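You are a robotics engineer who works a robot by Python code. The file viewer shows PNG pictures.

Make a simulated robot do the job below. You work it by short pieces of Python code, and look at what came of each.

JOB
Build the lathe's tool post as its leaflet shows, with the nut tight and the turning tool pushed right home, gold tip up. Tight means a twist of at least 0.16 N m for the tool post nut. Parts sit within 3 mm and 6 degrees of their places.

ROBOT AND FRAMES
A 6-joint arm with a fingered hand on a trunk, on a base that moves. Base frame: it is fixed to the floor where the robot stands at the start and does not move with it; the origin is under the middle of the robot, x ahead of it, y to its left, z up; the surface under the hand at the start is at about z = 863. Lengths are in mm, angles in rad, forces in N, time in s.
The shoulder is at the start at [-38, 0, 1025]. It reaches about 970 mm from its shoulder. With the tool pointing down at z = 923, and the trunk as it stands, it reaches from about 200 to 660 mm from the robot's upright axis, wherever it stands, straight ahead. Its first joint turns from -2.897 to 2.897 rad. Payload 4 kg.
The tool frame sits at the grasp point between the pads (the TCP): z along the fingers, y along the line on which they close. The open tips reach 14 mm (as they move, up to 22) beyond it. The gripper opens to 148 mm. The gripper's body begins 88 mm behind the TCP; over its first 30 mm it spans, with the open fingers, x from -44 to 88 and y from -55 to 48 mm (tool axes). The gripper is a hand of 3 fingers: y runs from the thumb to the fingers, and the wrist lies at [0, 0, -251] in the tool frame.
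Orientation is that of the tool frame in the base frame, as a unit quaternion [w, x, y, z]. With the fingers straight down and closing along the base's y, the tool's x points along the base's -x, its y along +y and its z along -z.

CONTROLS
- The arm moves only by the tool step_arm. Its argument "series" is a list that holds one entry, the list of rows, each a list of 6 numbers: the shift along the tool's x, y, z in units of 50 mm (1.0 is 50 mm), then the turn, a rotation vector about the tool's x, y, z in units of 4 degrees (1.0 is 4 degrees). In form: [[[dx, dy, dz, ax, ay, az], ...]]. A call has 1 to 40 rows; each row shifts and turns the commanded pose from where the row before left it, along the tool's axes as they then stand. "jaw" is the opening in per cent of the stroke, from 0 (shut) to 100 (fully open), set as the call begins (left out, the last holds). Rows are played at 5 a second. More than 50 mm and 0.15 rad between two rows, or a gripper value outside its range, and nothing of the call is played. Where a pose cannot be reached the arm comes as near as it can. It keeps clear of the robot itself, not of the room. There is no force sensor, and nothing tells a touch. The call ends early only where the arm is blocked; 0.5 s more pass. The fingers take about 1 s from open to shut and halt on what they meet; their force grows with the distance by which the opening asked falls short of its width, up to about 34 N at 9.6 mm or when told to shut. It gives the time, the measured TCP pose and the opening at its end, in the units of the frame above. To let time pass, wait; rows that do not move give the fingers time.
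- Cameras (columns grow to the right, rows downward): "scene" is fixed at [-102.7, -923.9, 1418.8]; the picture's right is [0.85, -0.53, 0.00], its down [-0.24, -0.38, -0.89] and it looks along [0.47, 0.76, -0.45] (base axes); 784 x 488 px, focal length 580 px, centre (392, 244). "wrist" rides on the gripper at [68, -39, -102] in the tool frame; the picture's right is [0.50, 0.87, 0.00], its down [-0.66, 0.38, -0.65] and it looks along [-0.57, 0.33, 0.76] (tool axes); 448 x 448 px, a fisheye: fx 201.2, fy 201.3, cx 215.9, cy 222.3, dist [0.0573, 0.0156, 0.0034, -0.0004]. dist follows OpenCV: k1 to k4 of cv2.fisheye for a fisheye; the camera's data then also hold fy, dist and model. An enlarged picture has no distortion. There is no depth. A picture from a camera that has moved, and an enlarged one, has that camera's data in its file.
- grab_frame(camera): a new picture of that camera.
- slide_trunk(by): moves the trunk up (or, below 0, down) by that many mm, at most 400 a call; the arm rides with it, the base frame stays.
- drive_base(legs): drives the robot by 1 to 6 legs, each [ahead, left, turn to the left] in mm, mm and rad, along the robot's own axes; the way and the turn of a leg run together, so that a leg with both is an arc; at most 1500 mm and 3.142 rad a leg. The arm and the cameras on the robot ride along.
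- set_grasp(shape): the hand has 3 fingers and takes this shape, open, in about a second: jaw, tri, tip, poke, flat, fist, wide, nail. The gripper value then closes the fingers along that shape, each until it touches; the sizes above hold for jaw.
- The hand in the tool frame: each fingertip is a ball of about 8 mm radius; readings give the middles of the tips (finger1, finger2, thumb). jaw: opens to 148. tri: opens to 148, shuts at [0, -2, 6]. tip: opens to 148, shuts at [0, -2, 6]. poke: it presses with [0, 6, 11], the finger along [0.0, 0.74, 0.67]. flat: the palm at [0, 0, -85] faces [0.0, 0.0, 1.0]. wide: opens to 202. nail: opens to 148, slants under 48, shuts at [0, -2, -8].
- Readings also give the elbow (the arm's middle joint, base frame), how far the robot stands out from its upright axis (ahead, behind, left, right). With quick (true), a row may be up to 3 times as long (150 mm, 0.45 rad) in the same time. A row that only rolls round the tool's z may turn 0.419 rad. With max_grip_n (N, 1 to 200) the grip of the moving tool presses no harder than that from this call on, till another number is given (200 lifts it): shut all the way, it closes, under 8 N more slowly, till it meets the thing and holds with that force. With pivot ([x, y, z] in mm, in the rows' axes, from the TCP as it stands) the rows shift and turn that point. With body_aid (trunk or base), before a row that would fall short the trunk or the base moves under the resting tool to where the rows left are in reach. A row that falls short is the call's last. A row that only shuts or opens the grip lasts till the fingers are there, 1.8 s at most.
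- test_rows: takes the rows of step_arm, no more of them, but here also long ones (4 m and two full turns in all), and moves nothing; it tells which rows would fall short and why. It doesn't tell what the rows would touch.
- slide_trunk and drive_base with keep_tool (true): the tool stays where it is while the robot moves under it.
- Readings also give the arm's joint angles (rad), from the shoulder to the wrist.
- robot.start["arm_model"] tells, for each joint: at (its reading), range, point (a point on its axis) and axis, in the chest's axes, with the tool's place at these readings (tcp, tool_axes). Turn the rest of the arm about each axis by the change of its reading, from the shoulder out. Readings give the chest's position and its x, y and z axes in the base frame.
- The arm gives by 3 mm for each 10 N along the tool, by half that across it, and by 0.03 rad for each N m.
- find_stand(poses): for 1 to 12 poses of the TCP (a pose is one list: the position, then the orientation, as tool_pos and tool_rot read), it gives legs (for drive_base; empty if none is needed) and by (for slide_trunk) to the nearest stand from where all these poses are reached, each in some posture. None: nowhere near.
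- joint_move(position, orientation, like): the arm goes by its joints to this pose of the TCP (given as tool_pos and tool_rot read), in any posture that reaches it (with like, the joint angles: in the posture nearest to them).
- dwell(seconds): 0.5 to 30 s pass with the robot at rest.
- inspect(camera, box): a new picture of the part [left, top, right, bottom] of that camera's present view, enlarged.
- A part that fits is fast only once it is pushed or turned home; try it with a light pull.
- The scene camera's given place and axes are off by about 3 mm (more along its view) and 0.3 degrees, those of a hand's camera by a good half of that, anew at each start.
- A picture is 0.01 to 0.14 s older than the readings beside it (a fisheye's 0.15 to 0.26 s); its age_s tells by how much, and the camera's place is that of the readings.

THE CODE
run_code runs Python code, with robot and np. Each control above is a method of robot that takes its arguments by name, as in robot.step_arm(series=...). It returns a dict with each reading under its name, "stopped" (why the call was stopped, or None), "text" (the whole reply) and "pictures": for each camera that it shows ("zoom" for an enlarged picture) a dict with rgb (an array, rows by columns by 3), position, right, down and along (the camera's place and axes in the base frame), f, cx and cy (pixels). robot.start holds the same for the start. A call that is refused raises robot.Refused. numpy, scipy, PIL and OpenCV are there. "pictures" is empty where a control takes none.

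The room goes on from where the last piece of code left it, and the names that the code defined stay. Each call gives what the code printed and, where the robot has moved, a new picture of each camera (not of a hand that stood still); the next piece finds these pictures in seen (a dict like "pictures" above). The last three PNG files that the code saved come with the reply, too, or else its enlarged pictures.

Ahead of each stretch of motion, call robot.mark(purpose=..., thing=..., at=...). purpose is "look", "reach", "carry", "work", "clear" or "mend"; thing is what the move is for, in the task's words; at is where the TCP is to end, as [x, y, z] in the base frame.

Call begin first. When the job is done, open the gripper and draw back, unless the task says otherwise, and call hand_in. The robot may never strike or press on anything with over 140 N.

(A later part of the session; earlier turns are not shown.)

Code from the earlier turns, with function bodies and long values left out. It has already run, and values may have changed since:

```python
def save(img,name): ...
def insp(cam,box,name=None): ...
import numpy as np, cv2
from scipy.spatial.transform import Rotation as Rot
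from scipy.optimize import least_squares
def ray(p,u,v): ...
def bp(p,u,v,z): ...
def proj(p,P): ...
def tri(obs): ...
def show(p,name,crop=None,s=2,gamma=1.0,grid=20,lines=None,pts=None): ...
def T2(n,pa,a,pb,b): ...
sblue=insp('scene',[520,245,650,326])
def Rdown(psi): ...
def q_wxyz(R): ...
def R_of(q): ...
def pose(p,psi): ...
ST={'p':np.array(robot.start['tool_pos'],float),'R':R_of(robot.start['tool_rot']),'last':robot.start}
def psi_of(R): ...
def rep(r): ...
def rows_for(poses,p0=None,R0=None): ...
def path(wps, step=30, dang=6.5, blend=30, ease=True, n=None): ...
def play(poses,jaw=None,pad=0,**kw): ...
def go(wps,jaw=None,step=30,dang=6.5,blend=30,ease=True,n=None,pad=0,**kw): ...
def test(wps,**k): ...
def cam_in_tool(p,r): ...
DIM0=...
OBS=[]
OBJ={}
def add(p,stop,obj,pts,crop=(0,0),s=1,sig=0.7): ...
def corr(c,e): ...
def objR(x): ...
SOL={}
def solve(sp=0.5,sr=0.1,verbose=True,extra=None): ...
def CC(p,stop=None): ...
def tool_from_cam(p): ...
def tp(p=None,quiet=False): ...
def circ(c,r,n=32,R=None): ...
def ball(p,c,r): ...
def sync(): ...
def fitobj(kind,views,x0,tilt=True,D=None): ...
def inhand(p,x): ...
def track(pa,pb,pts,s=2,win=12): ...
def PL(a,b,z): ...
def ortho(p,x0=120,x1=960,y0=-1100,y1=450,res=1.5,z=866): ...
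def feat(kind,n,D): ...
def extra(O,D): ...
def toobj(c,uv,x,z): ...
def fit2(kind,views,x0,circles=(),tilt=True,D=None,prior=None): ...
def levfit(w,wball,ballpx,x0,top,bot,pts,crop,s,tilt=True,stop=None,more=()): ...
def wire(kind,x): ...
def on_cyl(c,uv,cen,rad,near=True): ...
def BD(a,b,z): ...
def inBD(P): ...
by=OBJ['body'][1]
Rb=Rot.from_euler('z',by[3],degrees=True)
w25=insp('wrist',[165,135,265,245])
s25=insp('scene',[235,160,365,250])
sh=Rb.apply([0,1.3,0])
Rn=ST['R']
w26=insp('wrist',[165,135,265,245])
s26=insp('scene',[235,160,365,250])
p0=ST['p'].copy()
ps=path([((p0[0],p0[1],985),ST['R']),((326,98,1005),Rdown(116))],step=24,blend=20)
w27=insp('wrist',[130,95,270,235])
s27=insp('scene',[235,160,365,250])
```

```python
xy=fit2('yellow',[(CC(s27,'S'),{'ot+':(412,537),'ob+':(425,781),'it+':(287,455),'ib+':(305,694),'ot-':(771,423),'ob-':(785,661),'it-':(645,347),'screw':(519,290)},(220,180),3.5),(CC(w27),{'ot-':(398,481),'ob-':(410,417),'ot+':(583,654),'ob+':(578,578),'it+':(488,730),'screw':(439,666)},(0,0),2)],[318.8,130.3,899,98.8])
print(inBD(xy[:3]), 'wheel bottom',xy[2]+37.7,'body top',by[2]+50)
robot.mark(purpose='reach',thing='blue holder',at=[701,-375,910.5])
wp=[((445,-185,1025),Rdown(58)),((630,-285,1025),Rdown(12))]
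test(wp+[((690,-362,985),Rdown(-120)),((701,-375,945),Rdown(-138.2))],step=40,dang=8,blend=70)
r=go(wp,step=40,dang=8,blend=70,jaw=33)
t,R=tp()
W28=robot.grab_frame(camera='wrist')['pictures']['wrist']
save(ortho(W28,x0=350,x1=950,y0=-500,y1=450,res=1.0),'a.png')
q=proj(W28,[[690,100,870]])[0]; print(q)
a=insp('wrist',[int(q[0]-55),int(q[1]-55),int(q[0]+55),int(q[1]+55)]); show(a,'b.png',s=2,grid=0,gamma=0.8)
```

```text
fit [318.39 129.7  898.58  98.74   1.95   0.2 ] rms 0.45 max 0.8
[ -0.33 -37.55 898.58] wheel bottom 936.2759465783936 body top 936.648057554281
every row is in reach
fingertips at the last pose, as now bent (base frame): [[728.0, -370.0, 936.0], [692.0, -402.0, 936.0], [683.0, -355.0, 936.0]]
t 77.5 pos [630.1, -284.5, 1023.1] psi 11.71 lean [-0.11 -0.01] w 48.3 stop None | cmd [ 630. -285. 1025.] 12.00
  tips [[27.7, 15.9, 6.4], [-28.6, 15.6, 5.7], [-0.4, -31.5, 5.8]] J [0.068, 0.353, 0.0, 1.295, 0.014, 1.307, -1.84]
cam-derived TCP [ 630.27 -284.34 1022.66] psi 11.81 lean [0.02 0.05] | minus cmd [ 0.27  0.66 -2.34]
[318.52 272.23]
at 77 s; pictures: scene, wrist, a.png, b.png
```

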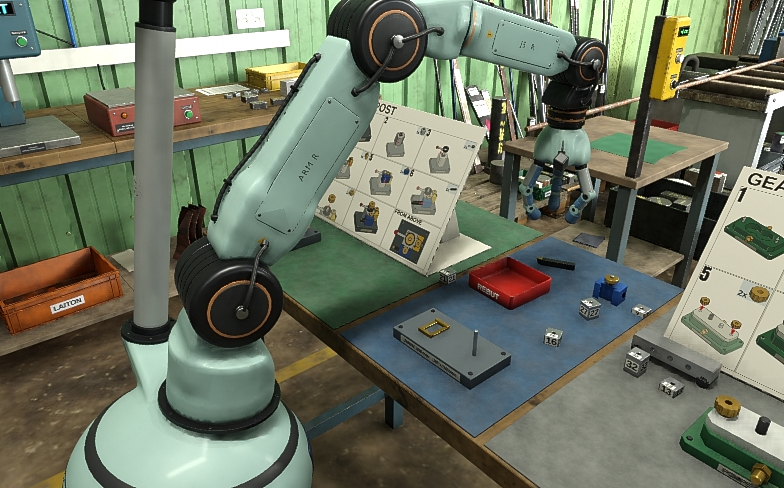

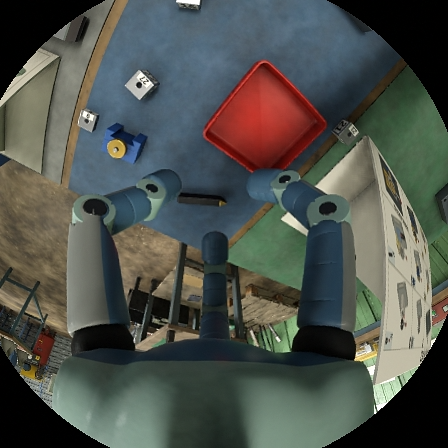

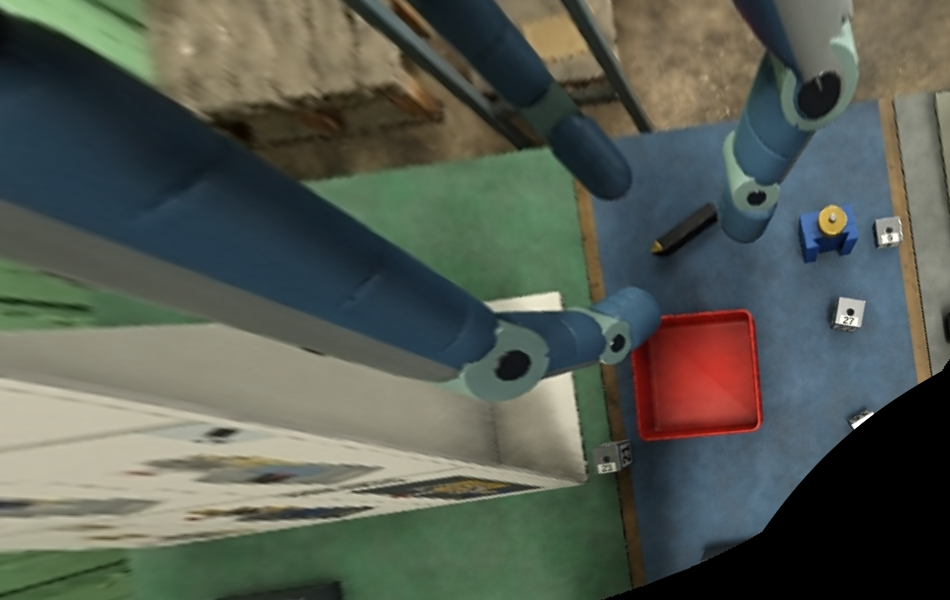

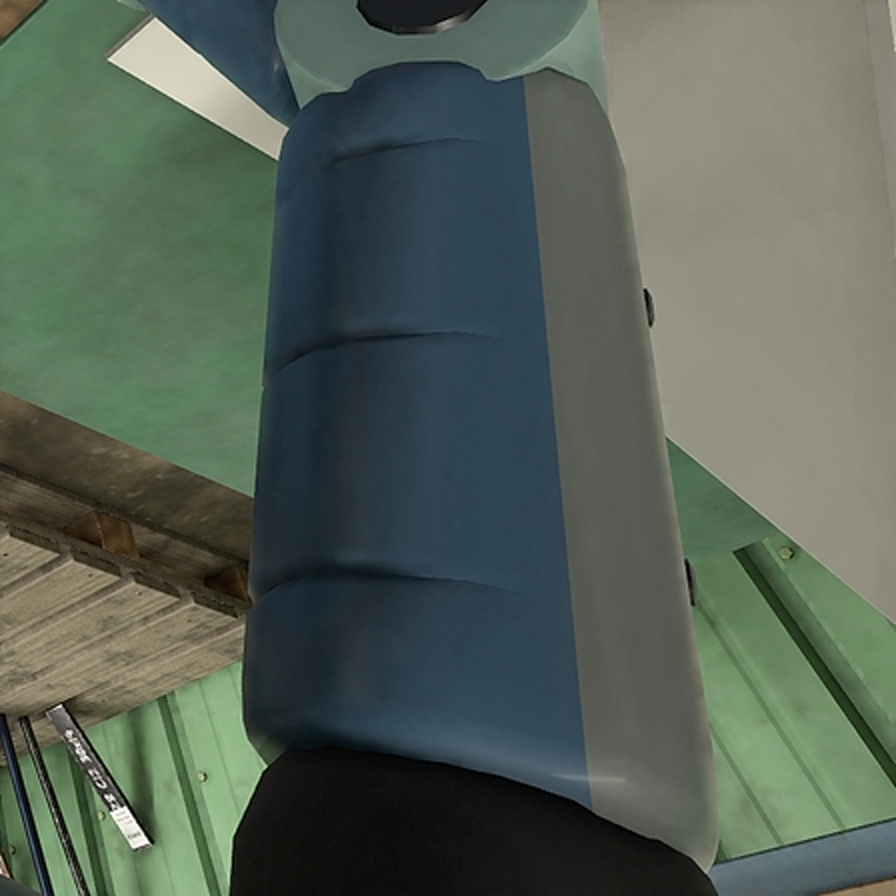

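```python
w28b=insp('wrist',[95,112,155,172]); show(w28b,'a.png',s=2,gamma=0.7)
w28t=insp('wrist',[165,165,240,240]); show(w28t,'b.png',s=2,gamma=0.6)
s28t=insp('scene',[525,243,590,283]); show(s28t,'c.png',s=1.4,gamma=0.6)
```

```text
at 77 s; pictures: a.png, b.png, c.png
```

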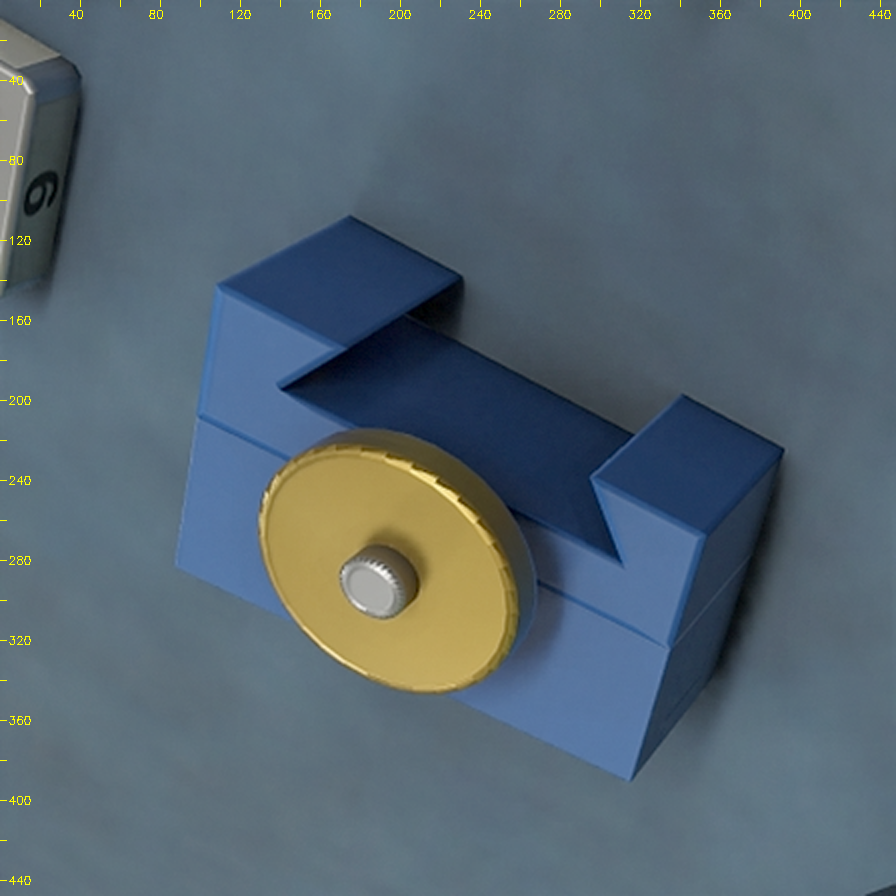

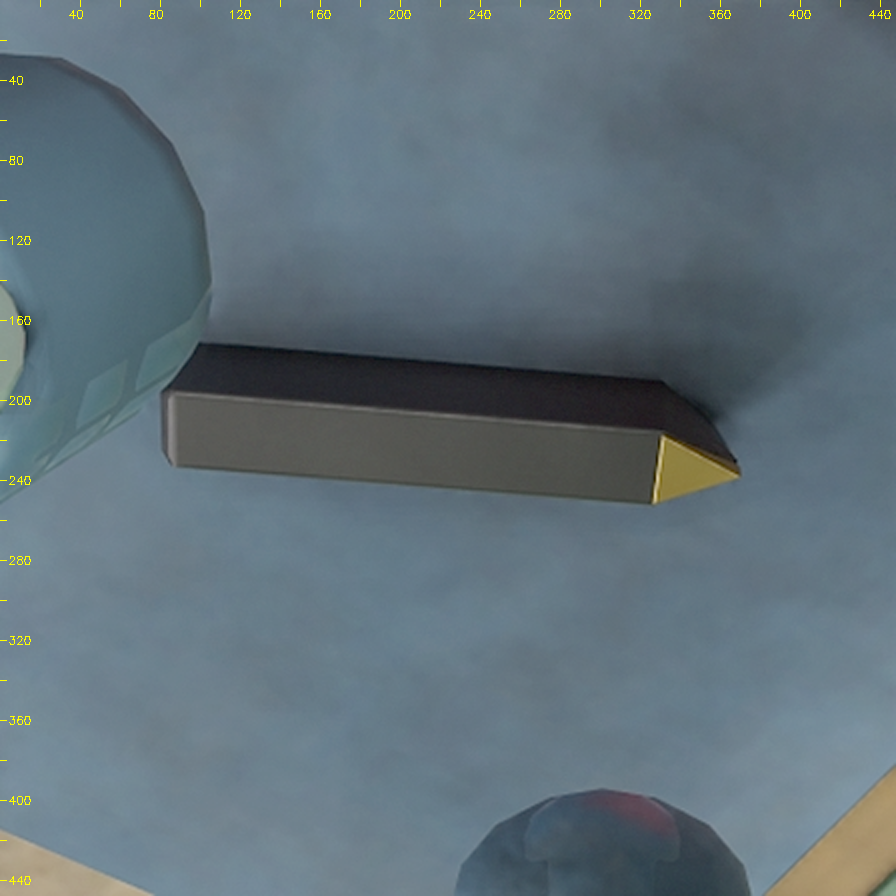

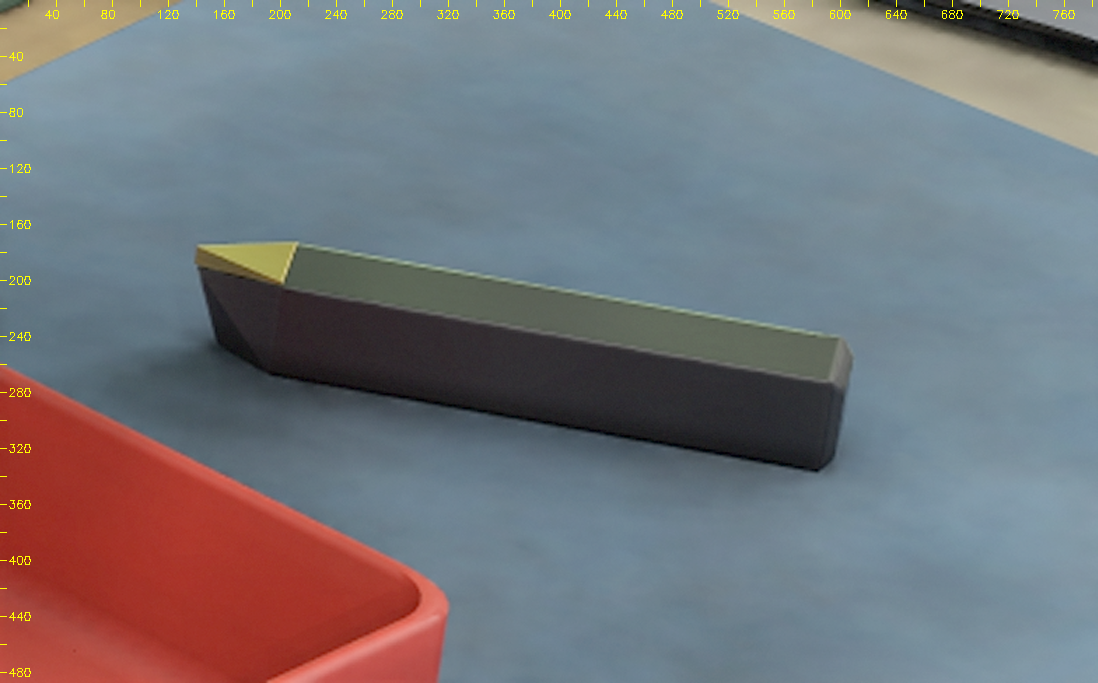

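```python
DIM0.update(tl=11,tw=5.9,th=11.8,tb=62)
_feat1=feat
def feat(kind,n,D):
    s={'+':1,'-':-1}
    if kind=='tool':
        if n=='tip': return (D['tl'],0,D['th'])
        x=0 if n[0]=='g' else -D['tb']
        return (x,s[n[-1]]*D['tw'],0 if n[1]=='b' else D['th'])
    return _feat1(kind,n,D)
OBJ['tool0']=('tool',[695,-216,864.6,126.5])
add(w28t,'W28','tool0',{'tip':(741,475),'g+':(662,433),'g-':(654,505),'e+':(177,392),'e-':(176,466),'gb+':(661,381)},s=2,sig=1)
add(s28t,'S','tool0',{'tip':(197,246),'g+':(284,286),'g-':(298,243),'e+':(830,383),'e-':(841,337),'gb+':(272,374),'eb+':(818,471)},s=1.4,sig=1.5)
add(w28b,'W28','blue0',{'it+':(218,285),'ib+':(350,215),'lt+':(345,348),'lb+':(464,278),'st+':(277,387),'ot+':(175,567),'it-':(706,535),'ib-':(785,452),'lt-':(592,476),'lb-':(683,393),'st-':(624,568),'ot-':(630,781),'screw':(370,588)},s=2,sig=1)
OBS[:]=[o for o in OBS if o[2] not in('body8','yel22','yel23') and o[1] not in('W22','W23','W08')]
for k in ('body8','yel22','yel23'): OBJ.pop(k)
def extra(O,D): return [(O['body0'][2]-O[k][2])/0.1 for k in ('yel0','body1','lev0','blue0','tool0')]
solve(sp=0.8,sr=0.12,extra=extra,verbose=2)
by=OBJ['body'][1]; Rb=Rot.from_euler('z',by[3],degrees=True)
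xb=OBJ['blue0'][1]; c=CC(sblue,'S')
# hole on the +y end face of the blue holder
def onplane(c,uv,x,axis,val):
    o,d=ray(c,*uv); Ri=objR(x).inv(); o=Ri.apply(o-np.array(x[:3])); d=Ri.apply(d); return o+d*(val-o[axis])/d[axis]
for uv in [(790,525),(869,475),(840,618),(765,674)]: print(onplane(c,(420+uv[0]/4,160+uv[1]/4),xb,1,SOL['D']['yl']))
h=insp('scene',[612,280,636,304]); show(h,'a.png',s=1.2,gamma=0.5)
```

```text
cost 95.1 n 243
scene [-0.51 -0.26 -2.7   0.03  0.03 -0.04] mount [ 1.4  -1.08 -1.04 -0.01 -0.04  0.09]
  W21 [-0.04  0.28 -0.54  0.06 -0.    0.02]
  W24 [-0.41 -0.69 -0.73 -0.05 -0.04 -0.14]
  W28 [ 0.25 -0.75  0.48  0.09  0.01  0.09]
{'bh': 50.03, 'bw': 23.75, 'dd': 30.94, 'dw': 15.88, 'dz': 47.83, 'sw': 10.93, 'sz': 57.62, 'pn': 16.0, 'pa': 43.08, 'pb': 53.89, 'so': 6.46, 'st': 70.81, 'ph': 22.3, 'yl': 23.44, 'yo': 12.9, 'yi': 12.75, 'yh': 29.66, 'ys': 47.43, 'ysl': 11.76, 'ysd': 16.77, 'ysb': 5.72, 'uo': 17.83, 'ui': 12.75, 'lq': 11.57, 'lh': 11.39, 'lbx': 64.29, 'lbz': 20.01, 'tl': 11.03, 'tw': 5.8, 'th': 11.87, 'tb': 62.56}
plate [312.87 167.06 887.61   8.21]
body0 [329.8  -18.04 864.45 -14.36]
yel0 [ 379.58 -113.48  864.49   -0.36]
body1 [332.95 -40.5  864.47 -23.52]
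body [312.86 166.96 886.57   8.86]
lev0 [ 497.67 -575.29  864.45  221.55]
blue0 [ 701.26 -374.64  864.45  191.63]
yel21 [321.46 130.41 941.16  98.49   0.03   0.78]
yel24 [319.45 130.58 939.56  99.38  -0.23  -0.07]
tool0 [ 696.48 -214.52  864.44  125.88]
outliers [('S', 'body0', 'bs-+', array([ 0.3, -1.8])), ('S', 'body0', 'pin', array([-1.7,  0.7])), ('W00', 'body0', 'bs--', array([-1.3,  1.9])), ('S', 'body', 'dat-', array([0.7, 1.7])), ('S', 'body', 'bs+-', array([-0.4, -1.7])), ('W28', 'blue0', 'st-', array([-0.5, -2.4]))]
[-0.92 23.44 21.39]
[-13.5   23.44  20.42]
[-13.7   23.44   7.97]
[-2.01 23.44  8.11]
at 77 s; pictures: a.png
```

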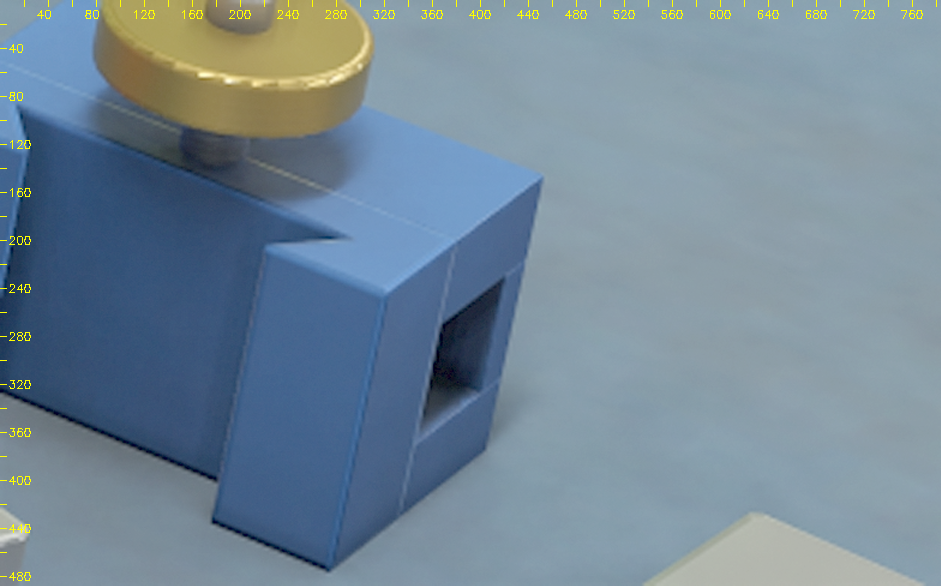

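```python
wp=[((682,-352,1000),Rdown(-95)),((701,-375,944),Rdown(-138.4))]
r=go(wp,step=30,dang=8.2,blend=40)
t,R=tp()
w29=insp('wrist',[165,115,265,215]); show(w29,'a.png',s=2,gamma=0.7)
```

```text
t 82.1 pos [700.2, -374.4, 942.1] psi -138.67 lean [-0.43 -0.16] w 48.3 stop None | cmd [ 701. -375.  944.] -138.40
  tips [[27.7, 15.9, 6.4], [-28.6, 15.6, 5.7], [-0.4, -31.5, 5.8]] J [0.208, 0.665, 0.0, 0.979, 0.038, 1.319, 0.642]
cam-derived TCP [ 700.83 -374.42  942.27] psi -138.64 lean [-0.34 -0.02] | minus cmd [-0.17  0.58 -1.73]
at 82 s; pictures: scene, wrist, a.png
```

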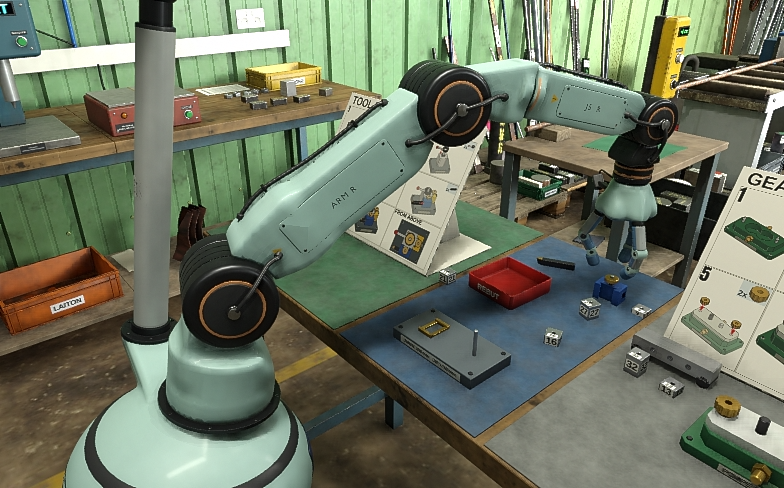

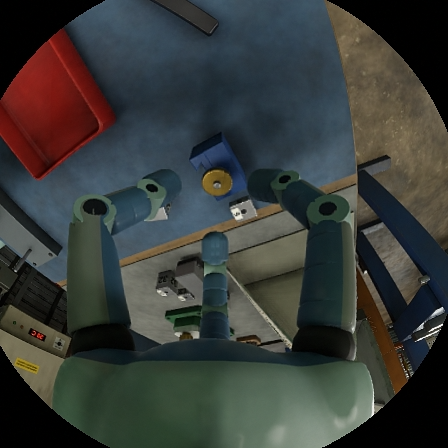

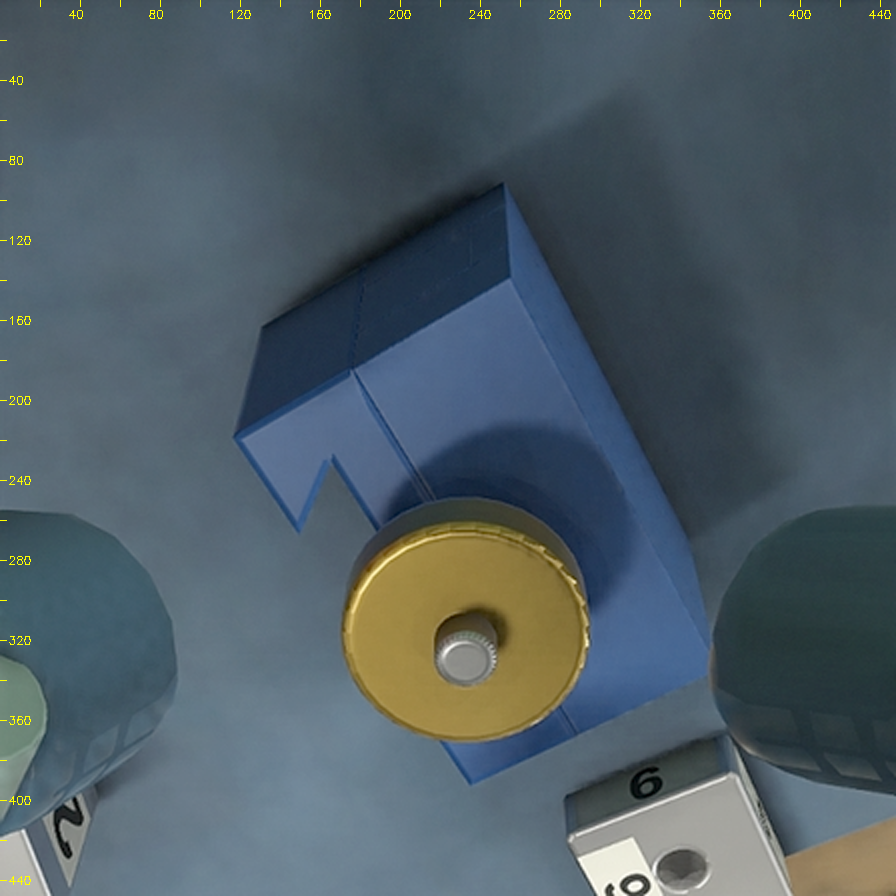

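```python
pts29={'ot-':(511,278),'ob-':(503,182),'it-':(233,437),'ib-':(262,327),'lt-':(299,534),'st-':(332,459),'it+':(471,786),'screw':(465,661)}
x=fitobj('blue',[(CC(w29),pts29,(0,0),2)],OBJ['blue0'][1],tilt=False); t,R=tool_from_cam(w29)
d=x[:3]+[0,0,46.3]-t; print(d)
if np.linalg.norm(d[:2])<5 and -36<d[2]<-28:
    go([(ST['p']+d,Rdown(-138.2))],step=14)
    tp()
    r=play([],jaw=10.5,pad=1)
    w30=insp('wrist',[165,135,265,245]); show(w30,'a.png',s=2,gamma=0.7)
    s30=insp('scene',[545,240,675,321]); show(s30,'b.png',crop=[250,130,570,430],s=2.8,gamma=0.7)
```

```text
fit [ 703.11 -374.32  863.17  190.89] rms 0.48
[  2.27   0.1  -32.8 ]
t 83.5 pos [701.2, -375.5, 909.6] psi -138.53 lean [-0.43 -0.16] w 48.3 stop None | cmd [ 703.27 -374.9   911.2 ] -138.20
  tips [[27.7, 15.9, 6.4], [-28.6, 15.6, 5.7], [-0.4, -31.5, 5.8]] J [0.206, 0.695, 0.0, 1.018, 0.038, 1.25, 0.641]
cam-derived TCP [ 702.77 -375.38  909.86] psi -138.55 lean [-0.27 -0.03] | minus cmd [-0.51 -0.48 -1.33]
t 85.1 pos [701.5, -375.5, 909.7] psi -138.53 lean [-0.43 -0.16] w 24.4 stop None | cmd [ 703.27 -374.9   911.2 ] -138.20
  tips [[13.6, 9.4, 3.6], [-13.1, 8.2, 3.4], [0.2, -16.7, 3.8]] J [0.204, 0.695, 0.0, 1.016, 0.038, 1.251, 0.641]
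at 85 s; pictures: scene, wrist, a.png, b.png
```

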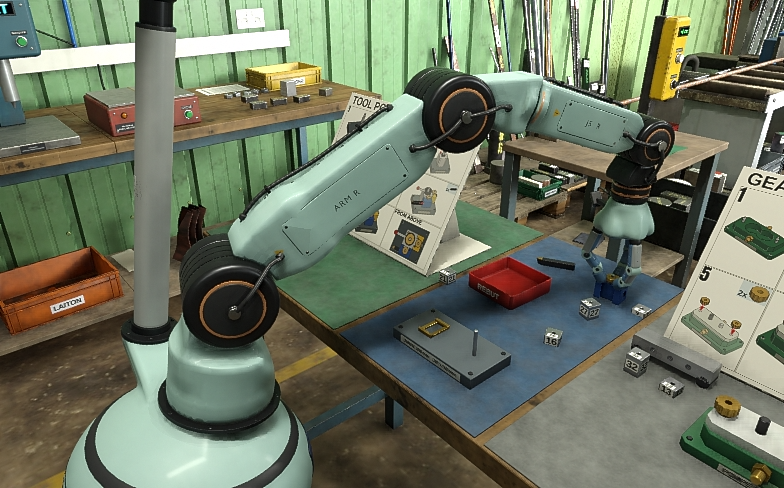

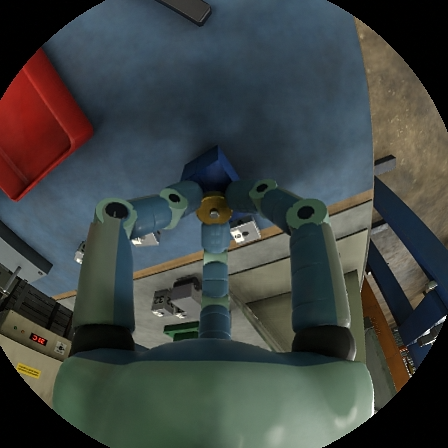

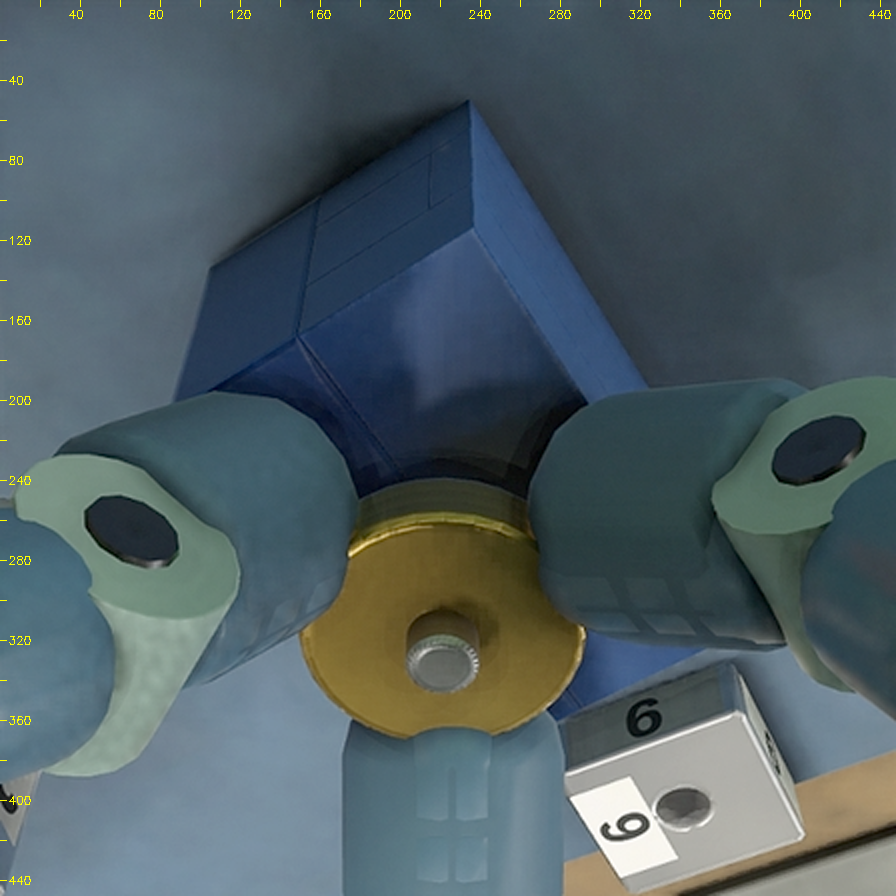

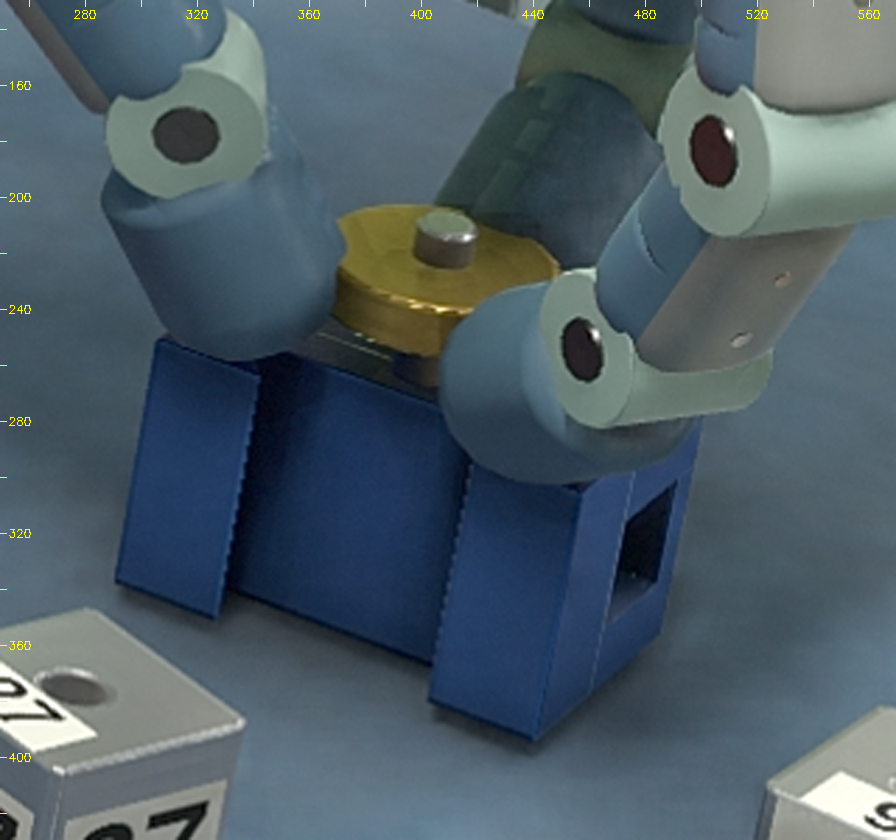

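```python
t,R=tool_from_cam(w30)
x=fit2('blue',[(CC(w30),{'ot-':(473,228),'ob-':(468,99),'ib-':(210,267),'screw':(442,664)},(0,0),2),(CC(s30,'S'),{'it-':(158,341),'ib-':(115,582),'lb-':(218,620),'lb+':(429,703),'ib+':(535,743),'it+':(581,493),'ob+':(661,635),'screw':(446,225)},(250,130),2.8)],[702,-375,865,191])
pr,Rr=inhand(w30,x)
psi=by[3]-(x[3]-psi_of(R)); psi=(psi+180)%360-180; print(psi)
Tg=BD(-38.0,0,989)-Rdown(psi).apply([pr[0],pr[1],0]); print(Tg)
robot.mark(purpose='carry',thing='blue holder onto the front dovetail',at=[float(v) for v in BD(-37.3,0,948)])
r=go([(ST['p']+[0,0,22],ST['R'])],n=3,ease=False)
w31=insp('wrist',[165,135,265,245]); show(w31,'a.png',s=2,gamma=0.7)
```

```text
fit [ 702.81 -375.43  865.73  193.37   -0.76    0.68] rms 0.87 max 2.3
in tool: origin [-0.09 -0.08 44.24] up [0.0135, -0.0047, -0.9999] yaw-psi 331.92
36.933370394642566
[275.19 161.12 989.  ]
t 86.9 pos [703.1, -374.3, 931.1] psi -138.53 lean [-0.43 -0.16] w 24.4 stop None | cmd [ 703.27 -374.9   933.2 ] -138.20
  tips [[14.0, 8.2, 4.3], [-13.1, 8.2, 3.4], [0.2, -16.7, 3.8]] J [0.206, 0.681, 0.0, 0.979, 0.038, 1.302, 0.641]
at 87 s; pictures: scene, wrist, a.png
```

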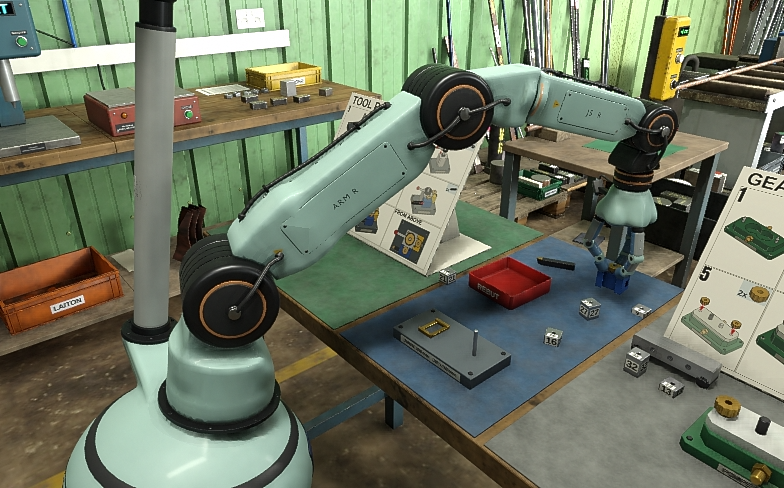

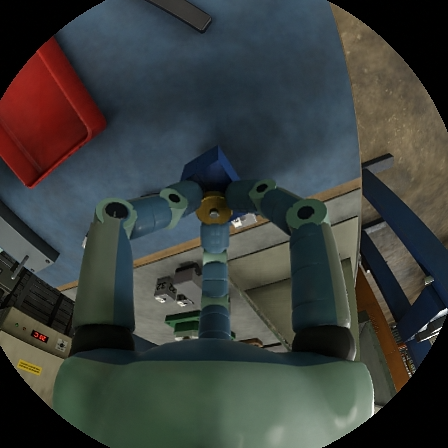

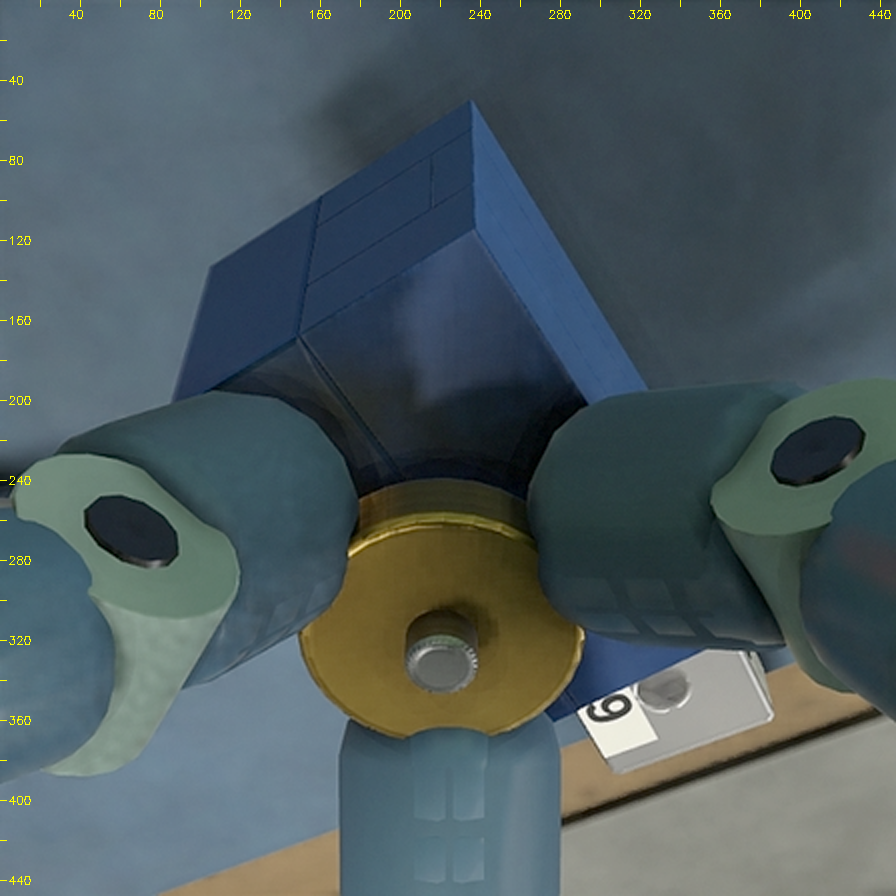

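```python
Rn=Rb*Rr.inv(); Tg=BD(-38.0,0,943)-Rn.apply(pr)-np.array([1.5,0.8,-2.5]); print(Tg,psi_of(Rn))
wp=[((685,-362,985),Rdown(-130)),((420,-165,1015),Rdown(-35)),((Tg[0]-4,Tg[1]-38,1008),Rdown(33)),(Tg,Rn)]
r=go(wp,step=32,dang=7.5,blend=45)
t,R=tp()
w32=insp('wrist',[165,135,265,245]); show(w32,'a.png',s=2,gamma=0.6)
w32b=insp('wrist',[110,70,290,250]); show(w32b,'b.png',s=2,gamma=0.7)
s32=insp('scene',[235,160,365,250]); show(s32,'c.png',crop=[160,60,460,460],s=2.4,gamma=0.7)
```

```text
[274.05 160.85 989.74] 36.93714274508051
t 93.1 pos [276.7, 162.7, 989.0] psi 36.98 lean [-0.62 -0.69] w 24.4 stop None | cmd [274.05 160.85 989.74] 36.94
  tips [[14.0, 8.2, 4.3], [-13.7, 7.4, 4.2], [0.2, -16.7, 3.8]] J [-1.175, 0.225, 0.0, 1.756, -0.188, 1.108, -0.951]
cam-derived TCP [276.33 162.71 988.66] psi 36.81 lean [-0.64 -0.65] | minus cmd [ 2.28  1.87 -1.08]
at 93 s; pictures: scene, wrist, a.png, b.png, c.png
```

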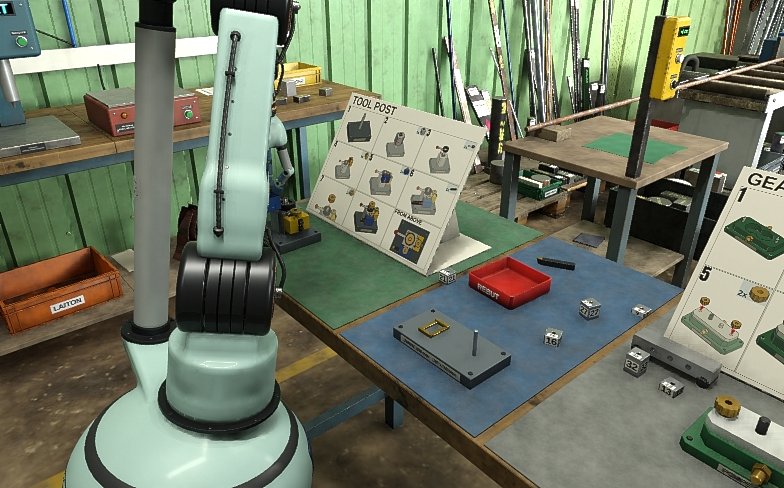

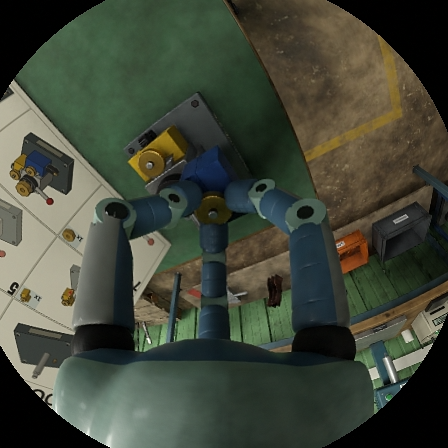

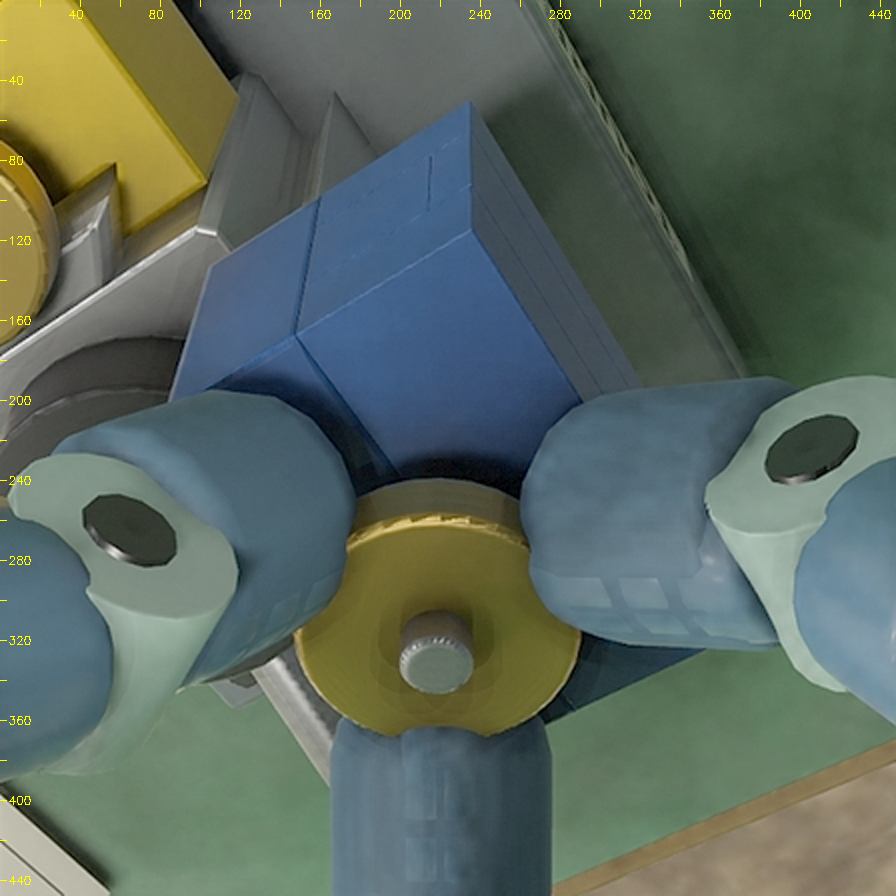

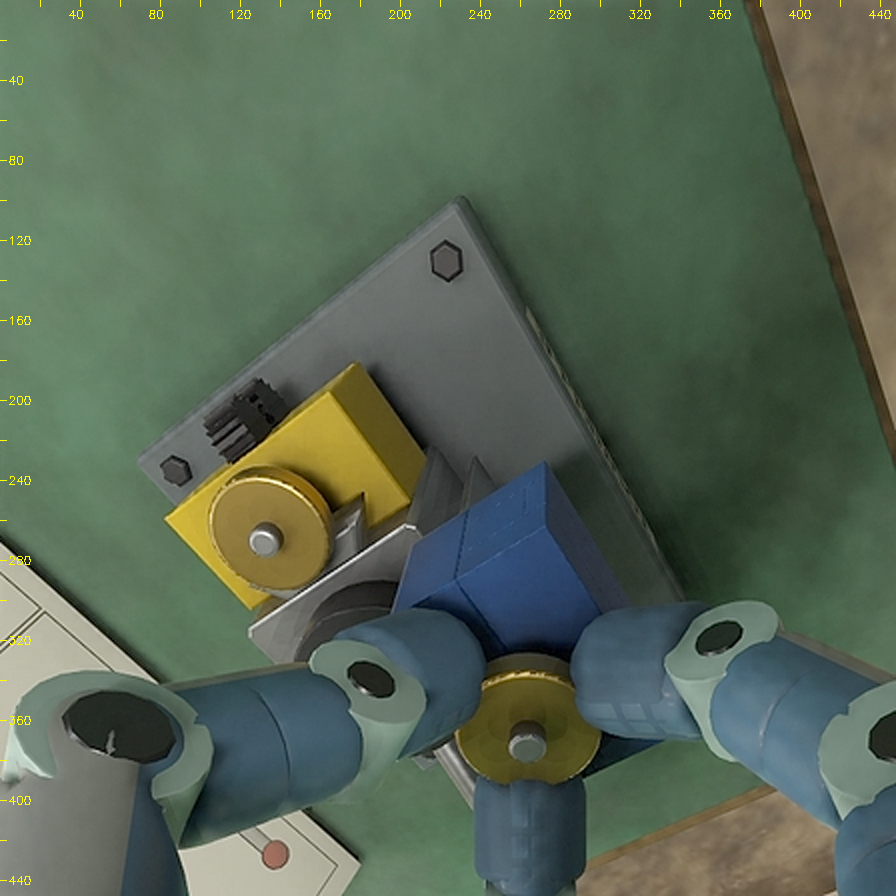

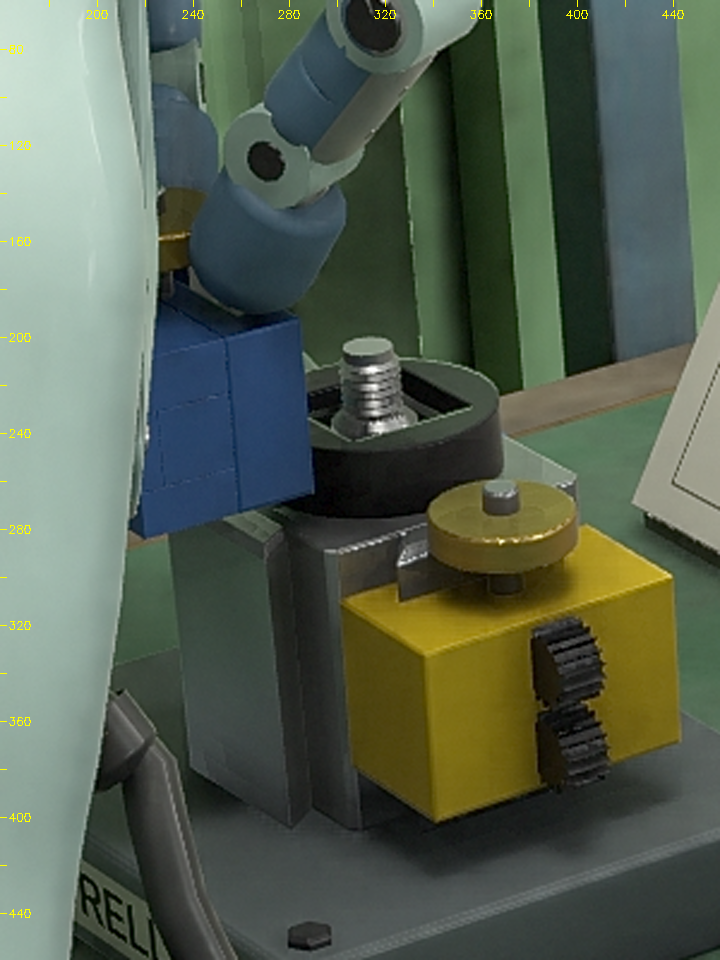

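```python
def X_of(kind,x,names):
    return objR(x).apply([(feat(kind,n,SOL['D']) if isinstance(n,str) else n) for n in names])+np.array(x[:3])
def local(fixed,kind,x0,wv,sv,lines=(),circles=(),tilt=True,sp=1.0,sr=0.15,tsig=5):
    # fixed: [(pic,kind,pose,pts,crop,s)] seen by the wrist ; wv/sv: [(pic,pts,crop,s)] of the free object
    e1=SOL['e'][1]
    def cam(p,z): return corr(p,e1+np.r_[z[:3],np.radians(z[3:6])])
    def res(z):
        out=[z[:3]/sp,z[3:6]/sr]; x=z[6:]
        for p,k,xx,pts,crop,s in fixed: out.append((proj(cam(p,z),X_of(k,xx,pts))-(np.array(list(pts.values()))/s+crop)).ravel()/0.7)
        if kind:
            for p,pts,crop,s in wv: out.append((proj(cam(p,z),X_of(kind,x,pts))-(np.array(list(pts.values()))/s+crop)).ravel()/0.7)
            for p,pts,crop,s in sv: out.append((proj(CC(p,'S'),X_of(kind,x,pts))-(np.array(list(pts.values()))/s+crop)).ravel()/0.6)
            for p,isw,ends,uvs,crop,s in lines:
                A,B=proj(cam(p,z) if isw else CC(p,'S'),X_of(kind,x,ends)); n=np.array([B[1]-A[1],A[0]-B[0]]); n/=np.linalg.norm(n)
                out.append(((np.array(uvs)/s+crop-A)@n)/0.7)
            for p,isw,uvs,crop,s,cen,rad in circles:
                C=proj(cam(p,z) if isw else CC(p,'S'),objR(x).apply(circ(cen,rad,n=720))+x[:3])
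                for uv in uvs:
                    q=np.array(uv)/s+np.array(crop); i=np.argmin(np.linalg.norm(C[:-1]-q,axis=1)); tg=C[i+1]-C[i]; tg/=np.linalg.norm(tg)
                    out.append([(tg[0]*(q-C[i])[1]-tg[1]*(q-C[i])[0])/0.7])
            if tilt: out.append(x[4:6]/tsig)
        return np.concatenate(out)
    z0=np.r_[np.zeros(6),list(x0[:4])+([0,0] if tilt else [])] if kind else np.zeros(6)
    s=least_squares(res,z0,loss='soft_l1',f_scale=2); z=s.x
    try: sd=np.sqrt(np.diag(np.linalg.inv(s.jac.T@s.jac)))[6:]
    except Exception: sd=None
    print('cam corr',z[:6],'obj',z[6:],'sd',sd,'rms %.2f max %.1f'%(np.sqrt(np.mean(res(z)**2)),np.abs(res(z)).max()))
    return z[6:],(lambda p:cam(p,z))
xy=fit2('yellow',[(CC(s27,'S'),{'ot+':(412,537),'ob+':(425,781),'it+':(287,455),'ib+':(305,694),'ot-':(771,423),'ob-':(785,661),'it-':(645,347),'screw':(519,290)},(220,180),3.5),(CC(w27),{'ot-':(398,481),'ob-':(410,417),'ot+':(583,654),'ob+':(578,578),'it+':(488,730),'screw':(439,666)},(0,0),2)],[318.8,130.3,899,98.8])
pl=OBJ['plate'][1]; O2=np.zeros(2)
fx=[(w32b,'plate',pl,{'b--':(447,261),'b+-':(176,470)},O2,2),(w32,'body',by,{'dab-':(335,92),(-22.3,-23.75,50):(196,229),(-23.75,-22.3,50):(218,234)},O2,2),
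    (w32b,'yellow',xy,{'ot+':(329,390),'ob+':(358,361),'it+':(411,503),'ot-':(164,518),'screw':(264,542)},O2,2)]
x,cm=local(fx,'blue',[276,162,944,8.8],[(w32,{'ot-':(471,230),'ob-':(471,101),'ib-':(211,266),'screw':(436,665)},O2,2)],[(s32,{'it-':(300,317),'ib-':(314,493),'ob-':(141,540)},np.array([160,60]),2.4)],
   lines=[(w32,True,['it+','ot+'],[(560,717),(700,652)],O2,2),(w32,True,['ob-','ob+'],[(640,385)],O2,2),(w32,True,['ot-','ot+'],[(580,400)],O2,2),(w32,True,['ib-','it-'],[(172,400)],O2,2),(w32,True,['ot-','it-'],[(215,386)],O2,2)])
print('rel',inBD(x[:3]),x[3]-by[3],'top',inBD(x[:3]+objR(x).apply([0,0,40])))
for n in ('ib-','ib+','lb-','lb+','sb-','sb+'): print(n,inBD(X_of('blue',x,[n])[0]))
L=[(l,(255,0,255)) for l in wire('blue',x)]+[(l,(0,255,255)) for l in wire('body',by)]
show(cm(w32),'a.png',s=2,gamma=0.6,lines=L)
```

```text
fit [318.32 129.69 898.53  98.78   1.91   0.18] rms 0.48 max 0.9
cam corr [ 0.4   0.78 -2.07 -0.13 -0.21  0.11] obj [275.63 161.81 947.31   8.42   0.26   0.65] sd [0.16 0.18 0.22 0.25 0.23 0.2 ] rms 1.21 max 2.9
rel [-37.58   0.64 947.31] -0.43394818684753744 top [-37.16   0.39 987.3 ]
ib- [-25.01 -22.89 947.03]
ib+ [-24.66  23.98 947.32]
lb- [-24.92 -11.22 947.1 ]
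lb+ [-24.74  12.31 947.24]
sb- [-31.99 -16.17 947.14]
sb+ [-31.73  17.36 947.35]
at 93 s; pictures: a.png
```

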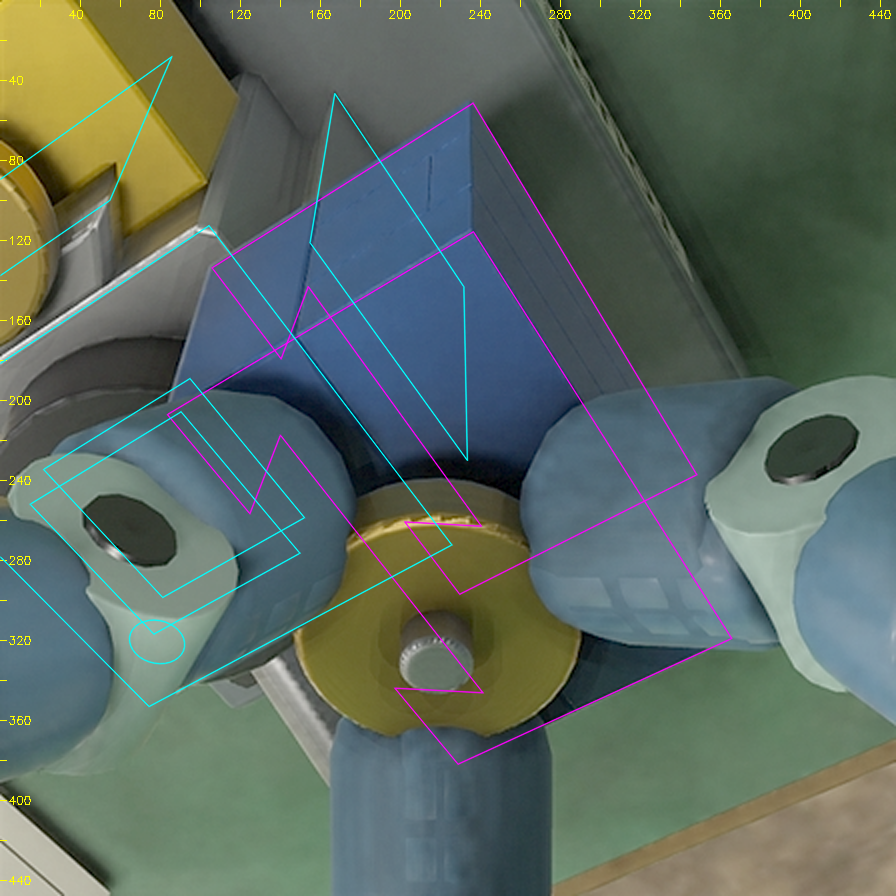

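```python
p0=ST['p']+Rb.apply([-0.55,-0.6,0]); Rn=Rot.from_euler('z',0.4,degrees=True)*ST['R']
r=play([(p0+[0,0,z],Rn) for z in (-3,-7,-10,-12.5,-15,-17)])
tp()
w33=insp('wrist',[165,135,265,245]); show(w33,'a.png',s=2,gamma=0.6)
s33=insp('scene',[235,160,365,250]); show(s33,'b.png',crop=[160,60,460,460],s=2.4,gamma=0.7)
```

```text
t 94.6 pos [276.2, 161.8, 973.3] psi 36.84 lean [-0.4  -0.62] w 24.5 stop None | cmd [273.6  160.17 972.74] 37.34
  tips [[14.0, 8.2, 4.3], [-13.7, 7.4, 4.2], [0.2, -16.7, 3.8]] J [-1.169, 0.241, 0.0, 1.787, -0.194, 1.061, -0.946]
cam-derived TCP [274.6  162.76 973.98] psi 36.90 lean [-0.59 -0.64] | minus cmd [1.01 2.6  1.25]
at 95 s; pictures: scene, wrist, a.png, b.png
```

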